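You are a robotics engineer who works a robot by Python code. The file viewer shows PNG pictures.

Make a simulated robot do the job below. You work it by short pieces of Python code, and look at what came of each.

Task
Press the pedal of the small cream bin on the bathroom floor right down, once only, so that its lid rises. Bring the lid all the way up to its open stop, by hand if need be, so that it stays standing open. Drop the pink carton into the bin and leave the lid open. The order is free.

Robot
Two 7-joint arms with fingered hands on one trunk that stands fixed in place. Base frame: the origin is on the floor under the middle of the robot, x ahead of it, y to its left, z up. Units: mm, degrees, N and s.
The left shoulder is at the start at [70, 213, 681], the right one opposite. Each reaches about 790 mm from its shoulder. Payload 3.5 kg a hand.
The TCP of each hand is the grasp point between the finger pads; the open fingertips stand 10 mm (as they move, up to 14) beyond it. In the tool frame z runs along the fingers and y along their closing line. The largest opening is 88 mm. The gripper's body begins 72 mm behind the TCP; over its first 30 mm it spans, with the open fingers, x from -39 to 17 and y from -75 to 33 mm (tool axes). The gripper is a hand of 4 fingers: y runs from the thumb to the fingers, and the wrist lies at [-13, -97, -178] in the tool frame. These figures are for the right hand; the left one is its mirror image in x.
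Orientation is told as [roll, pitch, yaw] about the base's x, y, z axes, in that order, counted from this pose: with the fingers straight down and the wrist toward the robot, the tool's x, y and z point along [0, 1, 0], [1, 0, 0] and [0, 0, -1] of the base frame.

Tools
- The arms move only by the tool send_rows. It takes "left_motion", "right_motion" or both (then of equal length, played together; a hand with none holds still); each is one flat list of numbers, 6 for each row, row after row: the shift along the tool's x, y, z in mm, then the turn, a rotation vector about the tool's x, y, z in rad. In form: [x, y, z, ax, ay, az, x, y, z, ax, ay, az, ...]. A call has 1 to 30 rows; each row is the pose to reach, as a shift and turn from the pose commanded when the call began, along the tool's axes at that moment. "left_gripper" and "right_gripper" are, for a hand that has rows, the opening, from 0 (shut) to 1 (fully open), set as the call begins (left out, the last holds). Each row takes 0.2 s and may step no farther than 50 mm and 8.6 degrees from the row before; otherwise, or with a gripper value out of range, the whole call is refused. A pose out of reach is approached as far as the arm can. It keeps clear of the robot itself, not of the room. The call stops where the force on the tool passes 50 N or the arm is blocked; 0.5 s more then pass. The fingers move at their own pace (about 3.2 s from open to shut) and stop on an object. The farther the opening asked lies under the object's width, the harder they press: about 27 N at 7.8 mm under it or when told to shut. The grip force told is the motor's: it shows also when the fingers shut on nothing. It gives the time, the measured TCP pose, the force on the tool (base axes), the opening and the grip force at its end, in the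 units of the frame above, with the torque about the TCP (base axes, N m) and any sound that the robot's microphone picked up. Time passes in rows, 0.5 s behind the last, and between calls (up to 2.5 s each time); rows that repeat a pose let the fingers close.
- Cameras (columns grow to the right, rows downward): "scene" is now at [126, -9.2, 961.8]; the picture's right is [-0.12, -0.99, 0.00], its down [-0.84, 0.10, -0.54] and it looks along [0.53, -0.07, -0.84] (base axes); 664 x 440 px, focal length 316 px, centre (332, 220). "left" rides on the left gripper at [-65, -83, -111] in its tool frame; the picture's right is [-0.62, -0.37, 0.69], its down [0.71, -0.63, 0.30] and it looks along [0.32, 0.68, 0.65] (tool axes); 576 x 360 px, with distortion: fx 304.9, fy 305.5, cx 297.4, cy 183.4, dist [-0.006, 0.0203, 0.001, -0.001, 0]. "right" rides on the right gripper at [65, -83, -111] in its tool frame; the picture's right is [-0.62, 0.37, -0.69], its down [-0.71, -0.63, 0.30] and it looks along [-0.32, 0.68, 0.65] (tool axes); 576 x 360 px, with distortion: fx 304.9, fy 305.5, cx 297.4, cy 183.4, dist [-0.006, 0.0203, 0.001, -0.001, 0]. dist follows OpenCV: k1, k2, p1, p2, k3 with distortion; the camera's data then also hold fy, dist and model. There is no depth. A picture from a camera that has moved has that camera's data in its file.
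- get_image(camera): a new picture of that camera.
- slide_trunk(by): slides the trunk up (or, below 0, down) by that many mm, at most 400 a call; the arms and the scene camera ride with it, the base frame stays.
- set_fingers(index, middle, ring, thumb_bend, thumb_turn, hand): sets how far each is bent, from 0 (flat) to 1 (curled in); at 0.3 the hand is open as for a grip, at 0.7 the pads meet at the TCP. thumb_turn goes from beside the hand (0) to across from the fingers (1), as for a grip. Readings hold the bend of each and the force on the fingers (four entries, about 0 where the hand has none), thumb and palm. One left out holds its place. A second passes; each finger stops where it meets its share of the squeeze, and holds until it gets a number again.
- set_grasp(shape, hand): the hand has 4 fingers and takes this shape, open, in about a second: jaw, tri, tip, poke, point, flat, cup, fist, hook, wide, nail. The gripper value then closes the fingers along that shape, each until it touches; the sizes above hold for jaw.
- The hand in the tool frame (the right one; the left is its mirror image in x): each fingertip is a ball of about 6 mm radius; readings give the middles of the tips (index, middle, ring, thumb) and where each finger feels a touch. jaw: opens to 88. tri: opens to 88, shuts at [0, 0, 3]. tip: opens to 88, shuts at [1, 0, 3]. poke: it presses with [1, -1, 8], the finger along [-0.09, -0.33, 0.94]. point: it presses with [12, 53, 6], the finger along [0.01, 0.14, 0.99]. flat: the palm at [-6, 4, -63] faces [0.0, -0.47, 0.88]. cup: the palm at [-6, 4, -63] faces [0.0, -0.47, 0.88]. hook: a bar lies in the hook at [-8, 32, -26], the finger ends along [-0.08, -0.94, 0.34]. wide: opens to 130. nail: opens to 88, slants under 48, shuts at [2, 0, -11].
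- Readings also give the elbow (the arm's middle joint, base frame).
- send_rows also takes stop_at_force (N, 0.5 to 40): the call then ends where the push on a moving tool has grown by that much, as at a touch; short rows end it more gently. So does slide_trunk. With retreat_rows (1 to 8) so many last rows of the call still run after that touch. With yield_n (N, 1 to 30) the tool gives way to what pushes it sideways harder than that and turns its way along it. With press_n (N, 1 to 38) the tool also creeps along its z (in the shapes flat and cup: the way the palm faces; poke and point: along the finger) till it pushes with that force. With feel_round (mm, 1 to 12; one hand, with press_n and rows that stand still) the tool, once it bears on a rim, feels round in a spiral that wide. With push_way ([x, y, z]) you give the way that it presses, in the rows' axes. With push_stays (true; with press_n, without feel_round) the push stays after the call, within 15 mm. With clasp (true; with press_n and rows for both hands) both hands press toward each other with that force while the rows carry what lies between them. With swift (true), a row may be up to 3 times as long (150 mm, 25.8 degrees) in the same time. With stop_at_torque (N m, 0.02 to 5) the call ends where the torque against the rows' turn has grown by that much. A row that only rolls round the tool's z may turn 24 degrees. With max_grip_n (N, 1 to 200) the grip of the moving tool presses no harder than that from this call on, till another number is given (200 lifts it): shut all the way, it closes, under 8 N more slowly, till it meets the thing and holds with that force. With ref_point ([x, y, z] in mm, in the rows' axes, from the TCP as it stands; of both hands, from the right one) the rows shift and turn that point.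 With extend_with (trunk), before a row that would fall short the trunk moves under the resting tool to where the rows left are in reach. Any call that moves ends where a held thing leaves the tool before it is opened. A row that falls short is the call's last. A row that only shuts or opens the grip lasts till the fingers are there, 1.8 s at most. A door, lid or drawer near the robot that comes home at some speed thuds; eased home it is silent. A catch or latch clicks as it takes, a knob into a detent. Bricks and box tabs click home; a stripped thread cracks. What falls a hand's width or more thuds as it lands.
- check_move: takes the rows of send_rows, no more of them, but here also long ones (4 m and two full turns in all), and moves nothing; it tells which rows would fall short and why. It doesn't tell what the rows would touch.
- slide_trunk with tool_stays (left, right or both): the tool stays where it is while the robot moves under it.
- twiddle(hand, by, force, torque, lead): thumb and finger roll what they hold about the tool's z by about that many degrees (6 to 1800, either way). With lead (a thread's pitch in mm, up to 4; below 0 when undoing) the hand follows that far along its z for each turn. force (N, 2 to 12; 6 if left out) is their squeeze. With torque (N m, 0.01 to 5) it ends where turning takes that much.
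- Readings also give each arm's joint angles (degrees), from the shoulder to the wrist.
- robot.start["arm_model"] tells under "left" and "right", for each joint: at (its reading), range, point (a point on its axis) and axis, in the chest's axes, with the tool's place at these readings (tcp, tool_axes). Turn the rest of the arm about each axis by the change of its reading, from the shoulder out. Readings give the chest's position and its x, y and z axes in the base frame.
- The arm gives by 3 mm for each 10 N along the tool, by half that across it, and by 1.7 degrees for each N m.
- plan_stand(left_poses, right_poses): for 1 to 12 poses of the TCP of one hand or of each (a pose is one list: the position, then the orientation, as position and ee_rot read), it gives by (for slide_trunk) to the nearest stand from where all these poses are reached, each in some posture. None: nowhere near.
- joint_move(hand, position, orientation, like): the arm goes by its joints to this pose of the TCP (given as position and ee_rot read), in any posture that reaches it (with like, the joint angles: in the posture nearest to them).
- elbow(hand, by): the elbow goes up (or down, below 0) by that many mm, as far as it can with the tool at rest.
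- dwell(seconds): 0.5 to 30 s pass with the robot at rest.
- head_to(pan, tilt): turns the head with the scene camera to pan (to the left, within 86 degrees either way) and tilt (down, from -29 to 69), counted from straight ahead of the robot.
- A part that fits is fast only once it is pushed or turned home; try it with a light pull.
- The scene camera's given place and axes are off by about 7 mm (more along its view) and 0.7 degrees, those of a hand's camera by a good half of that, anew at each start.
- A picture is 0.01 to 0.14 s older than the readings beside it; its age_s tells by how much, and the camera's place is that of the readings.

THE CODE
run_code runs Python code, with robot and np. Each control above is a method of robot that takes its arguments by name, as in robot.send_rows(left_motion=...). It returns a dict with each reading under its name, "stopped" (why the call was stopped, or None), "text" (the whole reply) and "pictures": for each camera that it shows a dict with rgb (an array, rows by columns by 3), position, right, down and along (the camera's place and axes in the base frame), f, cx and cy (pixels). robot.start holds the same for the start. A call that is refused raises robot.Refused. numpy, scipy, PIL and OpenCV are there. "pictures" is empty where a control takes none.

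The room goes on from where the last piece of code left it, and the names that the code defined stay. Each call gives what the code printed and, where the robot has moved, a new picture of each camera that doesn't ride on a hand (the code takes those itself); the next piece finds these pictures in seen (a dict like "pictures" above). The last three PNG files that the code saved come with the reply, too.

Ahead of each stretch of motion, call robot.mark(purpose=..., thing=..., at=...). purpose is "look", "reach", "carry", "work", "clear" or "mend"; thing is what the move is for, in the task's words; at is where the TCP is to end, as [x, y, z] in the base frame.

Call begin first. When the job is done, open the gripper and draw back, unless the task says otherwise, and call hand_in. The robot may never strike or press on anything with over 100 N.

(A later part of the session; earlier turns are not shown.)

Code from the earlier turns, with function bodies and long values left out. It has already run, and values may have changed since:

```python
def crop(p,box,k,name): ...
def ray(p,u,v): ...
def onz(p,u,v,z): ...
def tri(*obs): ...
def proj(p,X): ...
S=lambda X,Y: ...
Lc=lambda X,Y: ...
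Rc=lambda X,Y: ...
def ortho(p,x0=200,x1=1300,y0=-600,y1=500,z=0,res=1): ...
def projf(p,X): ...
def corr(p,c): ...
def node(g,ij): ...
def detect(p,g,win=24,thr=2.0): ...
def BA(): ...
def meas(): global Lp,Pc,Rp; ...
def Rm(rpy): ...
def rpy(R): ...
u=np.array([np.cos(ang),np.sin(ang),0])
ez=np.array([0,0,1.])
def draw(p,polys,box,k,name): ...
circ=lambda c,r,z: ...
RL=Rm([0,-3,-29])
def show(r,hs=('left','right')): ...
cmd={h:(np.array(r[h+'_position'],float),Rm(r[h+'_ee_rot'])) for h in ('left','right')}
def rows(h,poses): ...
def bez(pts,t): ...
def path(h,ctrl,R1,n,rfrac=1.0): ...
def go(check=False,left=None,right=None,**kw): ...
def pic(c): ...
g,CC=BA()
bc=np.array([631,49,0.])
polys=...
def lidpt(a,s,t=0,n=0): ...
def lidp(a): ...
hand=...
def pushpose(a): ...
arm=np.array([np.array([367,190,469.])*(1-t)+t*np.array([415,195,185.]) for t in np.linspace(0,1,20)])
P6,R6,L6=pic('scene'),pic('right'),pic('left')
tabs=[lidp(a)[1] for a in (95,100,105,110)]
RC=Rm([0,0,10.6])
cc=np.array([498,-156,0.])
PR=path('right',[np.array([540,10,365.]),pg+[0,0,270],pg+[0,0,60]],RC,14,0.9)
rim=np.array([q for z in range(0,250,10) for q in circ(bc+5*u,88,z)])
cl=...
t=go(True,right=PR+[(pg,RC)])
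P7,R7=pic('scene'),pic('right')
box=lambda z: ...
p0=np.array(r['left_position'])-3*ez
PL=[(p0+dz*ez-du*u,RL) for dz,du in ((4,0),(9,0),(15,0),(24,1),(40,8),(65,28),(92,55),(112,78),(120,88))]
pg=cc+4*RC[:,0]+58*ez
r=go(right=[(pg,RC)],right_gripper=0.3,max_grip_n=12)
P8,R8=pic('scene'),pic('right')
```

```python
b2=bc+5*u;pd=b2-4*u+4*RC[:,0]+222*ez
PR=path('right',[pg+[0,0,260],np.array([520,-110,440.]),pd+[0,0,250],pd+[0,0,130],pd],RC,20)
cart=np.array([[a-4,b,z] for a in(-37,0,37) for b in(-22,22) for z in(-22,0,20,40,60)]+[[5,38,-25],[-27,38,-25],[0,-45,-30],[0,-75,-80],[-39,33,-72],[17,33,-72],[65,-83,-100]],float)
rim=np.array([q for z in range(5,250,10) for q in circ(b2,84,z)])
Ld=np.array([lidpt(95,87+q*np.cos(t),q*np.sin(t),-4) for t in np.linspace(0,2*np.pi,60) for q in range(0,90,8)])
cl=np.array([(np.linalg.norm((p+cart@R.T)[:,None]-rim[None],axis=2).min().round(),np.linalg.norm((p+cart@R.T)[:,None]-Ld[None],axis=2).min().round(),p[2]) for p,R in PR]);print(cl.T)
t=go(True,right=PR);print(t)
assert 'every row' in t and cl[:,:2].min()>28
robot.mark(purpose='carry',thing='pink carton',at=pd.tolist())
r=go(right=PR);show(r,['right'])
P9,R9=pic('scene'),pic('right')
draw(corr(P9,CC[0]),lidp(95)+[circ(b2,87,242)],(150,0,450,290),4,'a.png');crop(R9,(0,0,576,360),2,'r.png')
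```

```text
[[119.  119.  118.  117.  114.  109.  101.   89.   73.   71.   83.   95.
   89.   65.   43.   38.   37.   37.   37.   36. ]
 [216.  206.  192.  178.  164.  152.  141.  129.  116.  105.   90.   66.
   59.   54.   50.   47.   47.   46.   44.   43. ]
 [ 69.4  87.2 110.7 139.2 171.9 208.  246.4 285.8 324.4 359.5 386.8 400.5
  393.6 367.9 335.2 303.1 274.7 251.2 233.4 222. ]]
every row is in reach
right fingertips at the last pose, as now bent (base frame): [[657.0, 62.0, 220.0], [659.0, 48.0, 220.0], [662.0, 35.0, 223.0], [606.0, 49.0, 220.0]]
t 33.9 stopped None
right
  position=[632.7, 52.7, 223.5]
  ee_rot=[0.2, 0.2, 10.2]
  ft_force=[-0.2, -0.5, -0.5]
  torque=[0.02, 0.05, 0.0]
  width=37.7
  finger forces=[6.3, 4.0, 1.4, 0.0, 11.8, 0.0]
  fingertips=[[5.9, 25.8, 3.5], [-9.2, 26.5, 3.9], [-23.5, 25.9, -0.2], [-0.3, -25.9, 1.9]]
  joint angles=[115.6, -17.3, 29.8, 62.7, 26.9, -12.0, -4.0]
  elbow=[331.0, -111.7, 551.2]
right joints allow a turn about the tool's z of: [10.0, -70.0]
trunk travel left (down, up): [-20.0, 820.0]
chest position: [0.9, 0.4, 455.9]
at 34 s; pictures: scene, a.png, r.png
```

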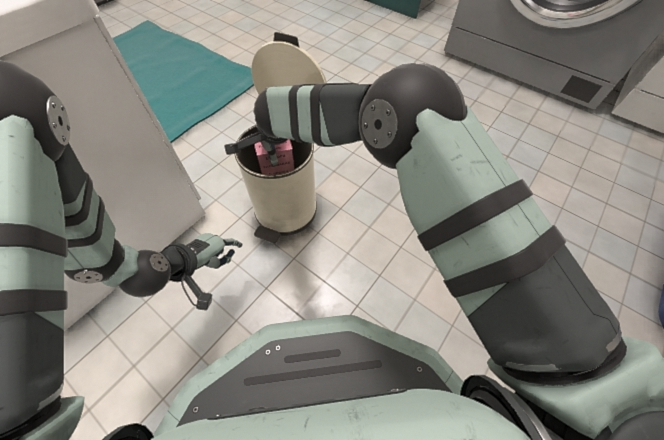

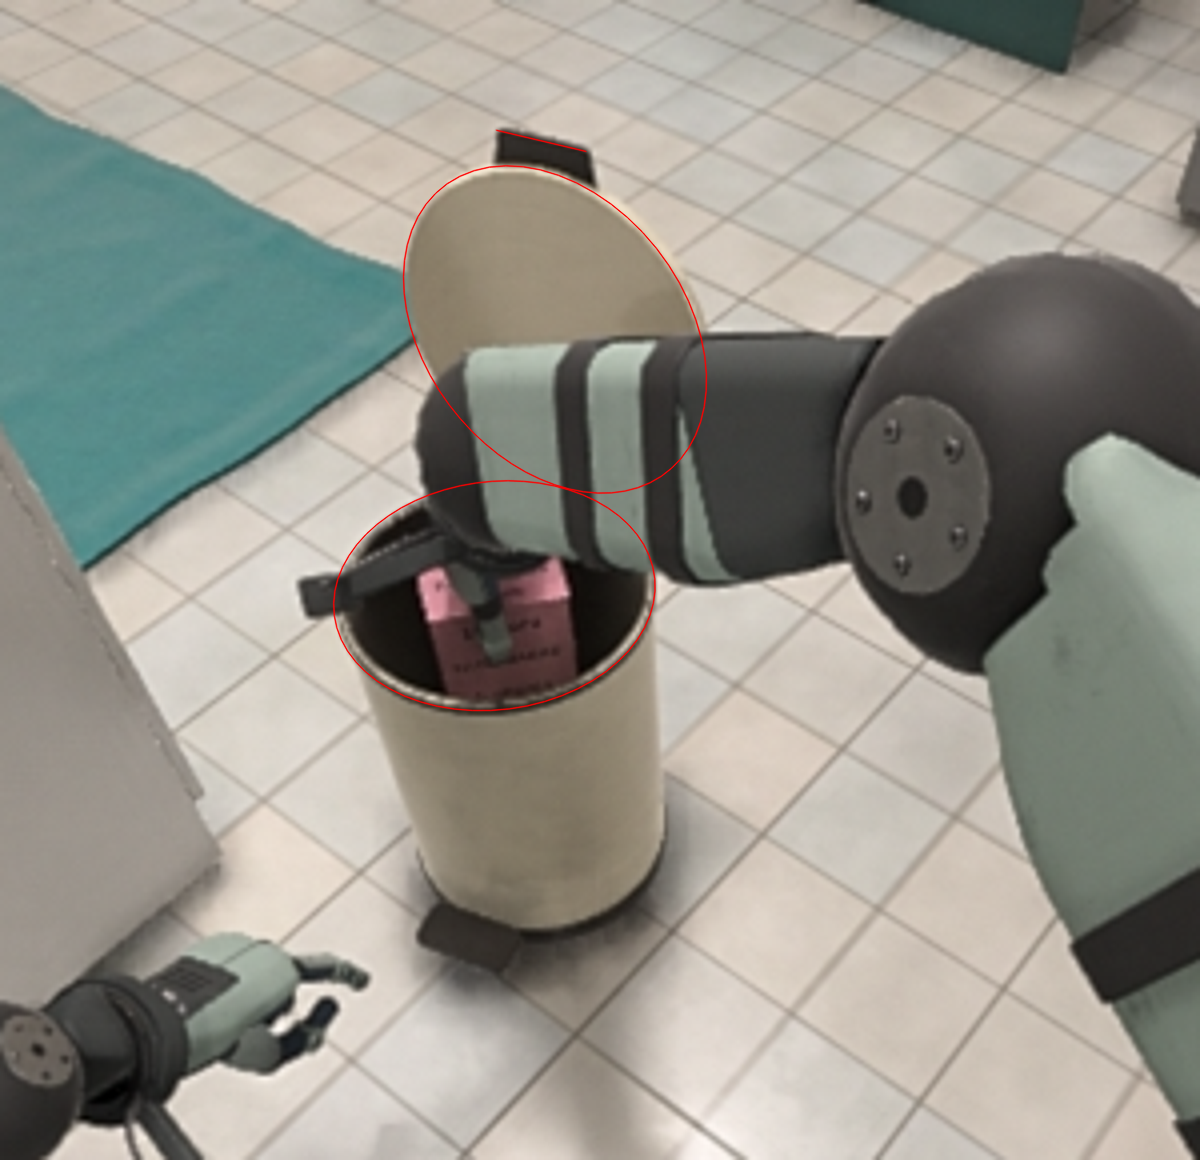

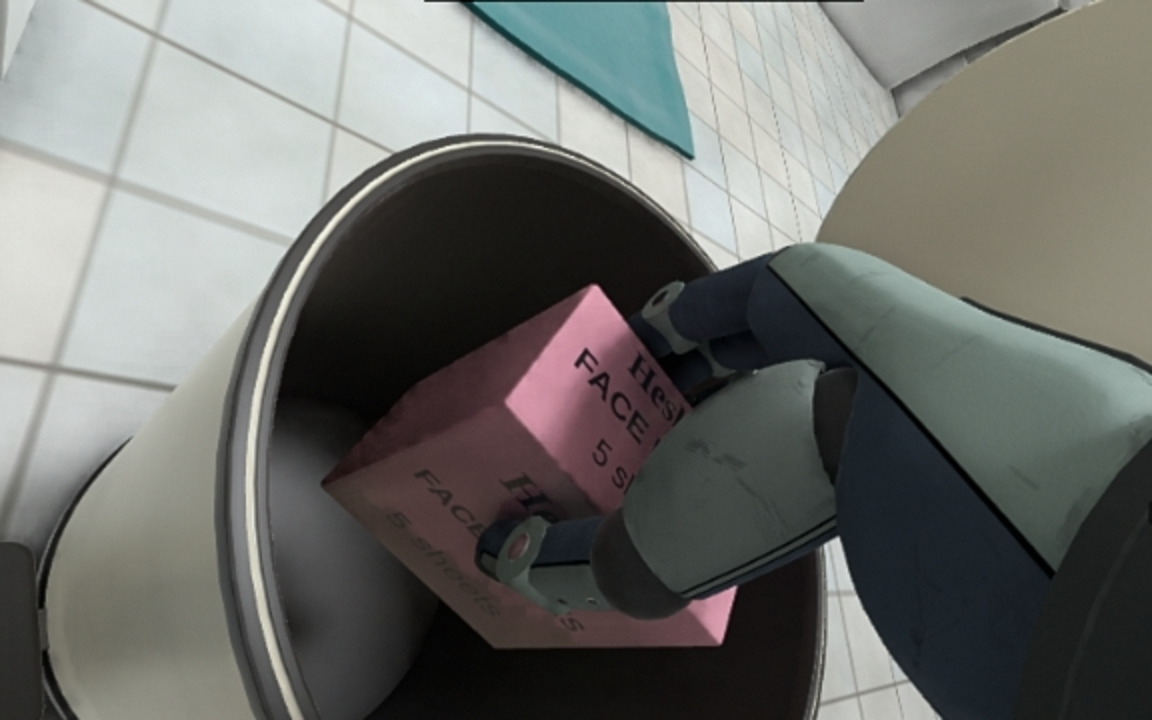

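```python
pf=np.array([490,-110,390.])
robot.mark(purpose='clear',thing='pink carton',at=pf.tolist())
r=go(right=[(pd,RC)],right_gripper=0.7);show(r,['right'])
R10=pic('right');crop(R10,(0,0,576,360),2,'r.png')
assert max(r['right_finger forces'])<1 and r['right_width']>52
PR=path('right',[pd+[0,0,130],pd+[-30,0,170],pf],RC,11)
cl=np.array([(np.linalg.norm((p+hand@R.T)[:,None]-rim[None],axis=2).min().round(),np.linalg.norm((p+hand@R.T)[:,None]-Ld[None],axis=2).min().round(),p[2]) for p,R in PR]);print(cl.T)
t=go(True,right=PR);assert 'every row' in t and cl[:,:2].min()>25
r=go(right=PR,right_gripper=1.0);show(r,['right'])
P11=pic('scene')
draw(corr(P11,CC[0]),lidp(95)+[circ(b2,87,242)],(150,0,480,290),4,'a.png')
```

```text
t 35.3 stopped None
right
  position=[632.7, 52.8, 223.5]
  ee_rot=[0.1, 0.2, 10.3]
  ft_force=[0.2, -0.1, -0.1]
  torque=[-0.03, 0.03, 0.02]
  width=60.5
  finger forces=[0.1, 0.0, 0.1, 0.0, 0.0, 0.0]
  fingertips=[[4.6, 36.9, 4.1], [-9.5, 35.7, 3.4], [-23.2, 36.6, -0.7], [-0.5, -37.6, 2.0]]
  joint angles=[115.5, -17.3, 29.8, 62.7, 26.9, -12.1, -4.0]
  elbow=[331.0, -111.7, 551.2]
right joints allow a turn about the tool's z of: [10.0, -70.0]
trunk travel left (down, up): [-20.0, 820.0]
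chest position: [0.8, 0.4, 455.9]
heard: thud
[[ 31.   33.   52.   81.  111.  133.  137.  143.  152.  162.  169. ]
 [ 34.   36.   41.   49.   60.   70.   82.   98.  117.  133.  143. ]
 [235.3 258.6 289.6 324.9 357.  376.1 384.9 388.6 389.8 390.1 390. ]]
t 37.9 stopped None
right
  position=[491.1, -111.9, 391.3]
  ee_rot=[0.2, 0.1, 10.3]
  ft_force=[-0.6, 0.6, -0.5]
  torque=[0.01, 0.01, -0.03]
  width=88.0
  finger forces=[0.0, 0.0, 0.1, 0.0, 0.0, 0.0]
  fingertips=[[5.6, 48.5, 1.8], [-9.4, 50.1, 3.5], [-23.1, 50.6, 0.3], [0.3, -49.9, 1.5]]
  joint angles=[159.8, 16.3, 33.0, 117.2, 30.0, -10.7, -7.4]
  elbow=[189.7, -278.7, 718.8]
right joints allow a turn about the tool's z of: [70.0, -240.0]
trunk travel left (down, up): [-20.0, 820.0]
chest position: [0.5, 0.0, 456.2]
at 38 s; pictures: scene, r.png, a.png
```

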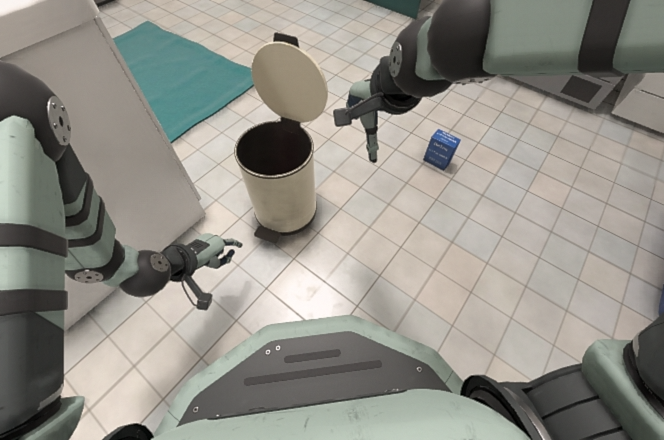

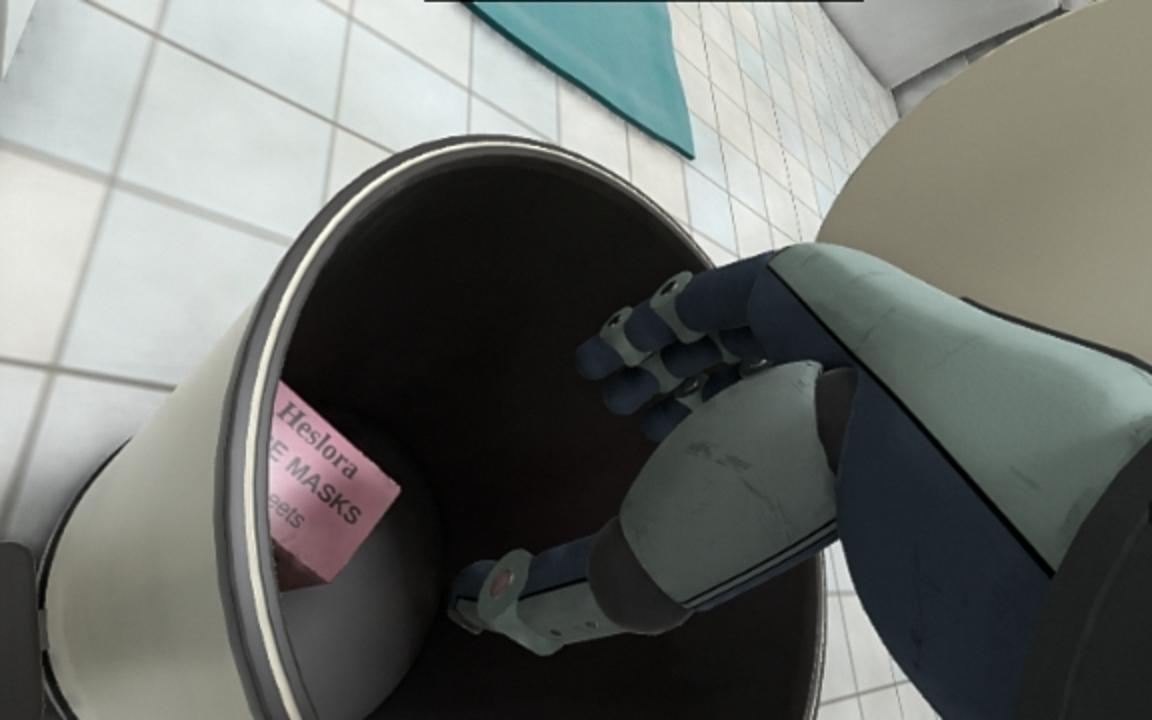

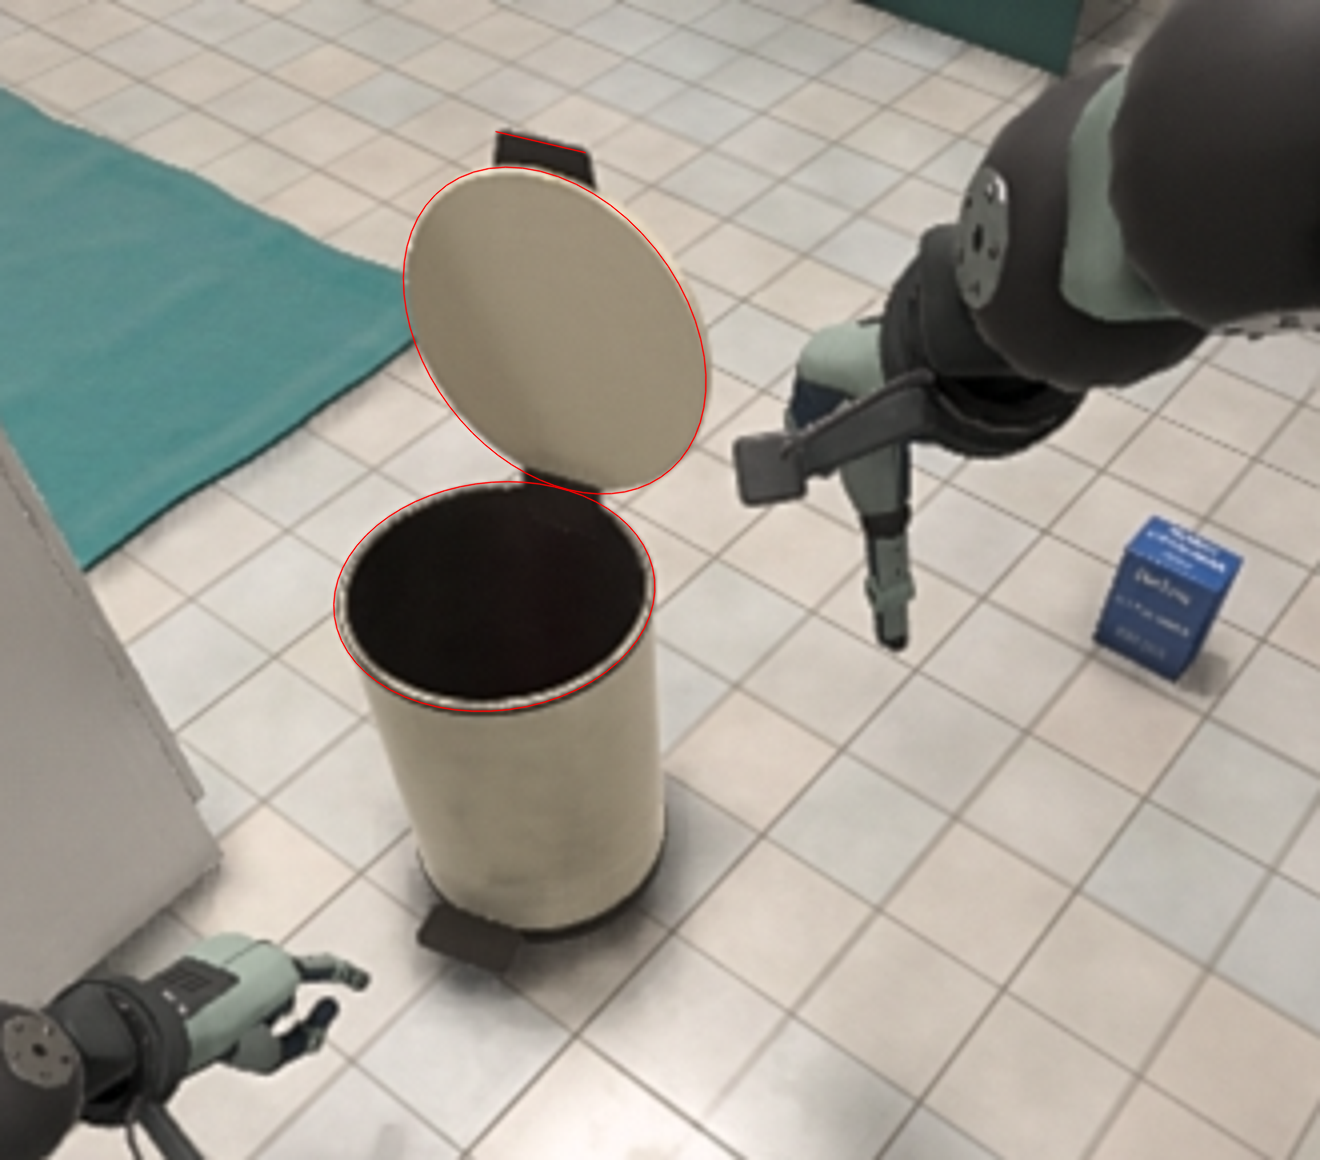

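```python
robot.mark(purpose='clear',thing='pedal of the cream bin',at=list(r['left_position']))
r=robot.set_grasp(shape='jaw',hand='left');print(r['left_width'],r['right_width'],r['left_ft_force'],r['stopped'])
```

```text
78.5 88.0 [0.3, 0.4, -0.1] None
at 39 s; pictures: scene
```

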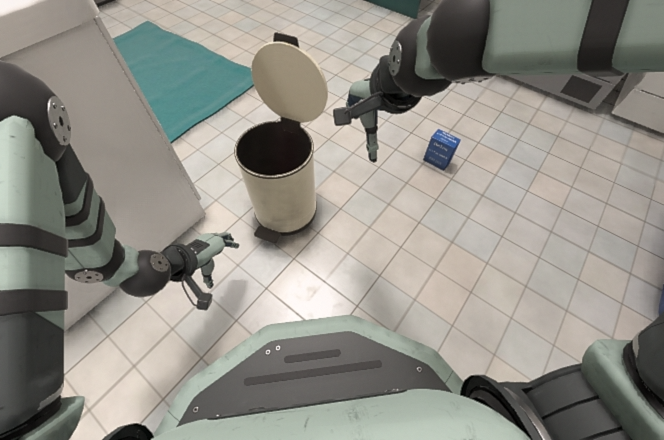

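Request:
hand_in()

```text
Handed in.
```

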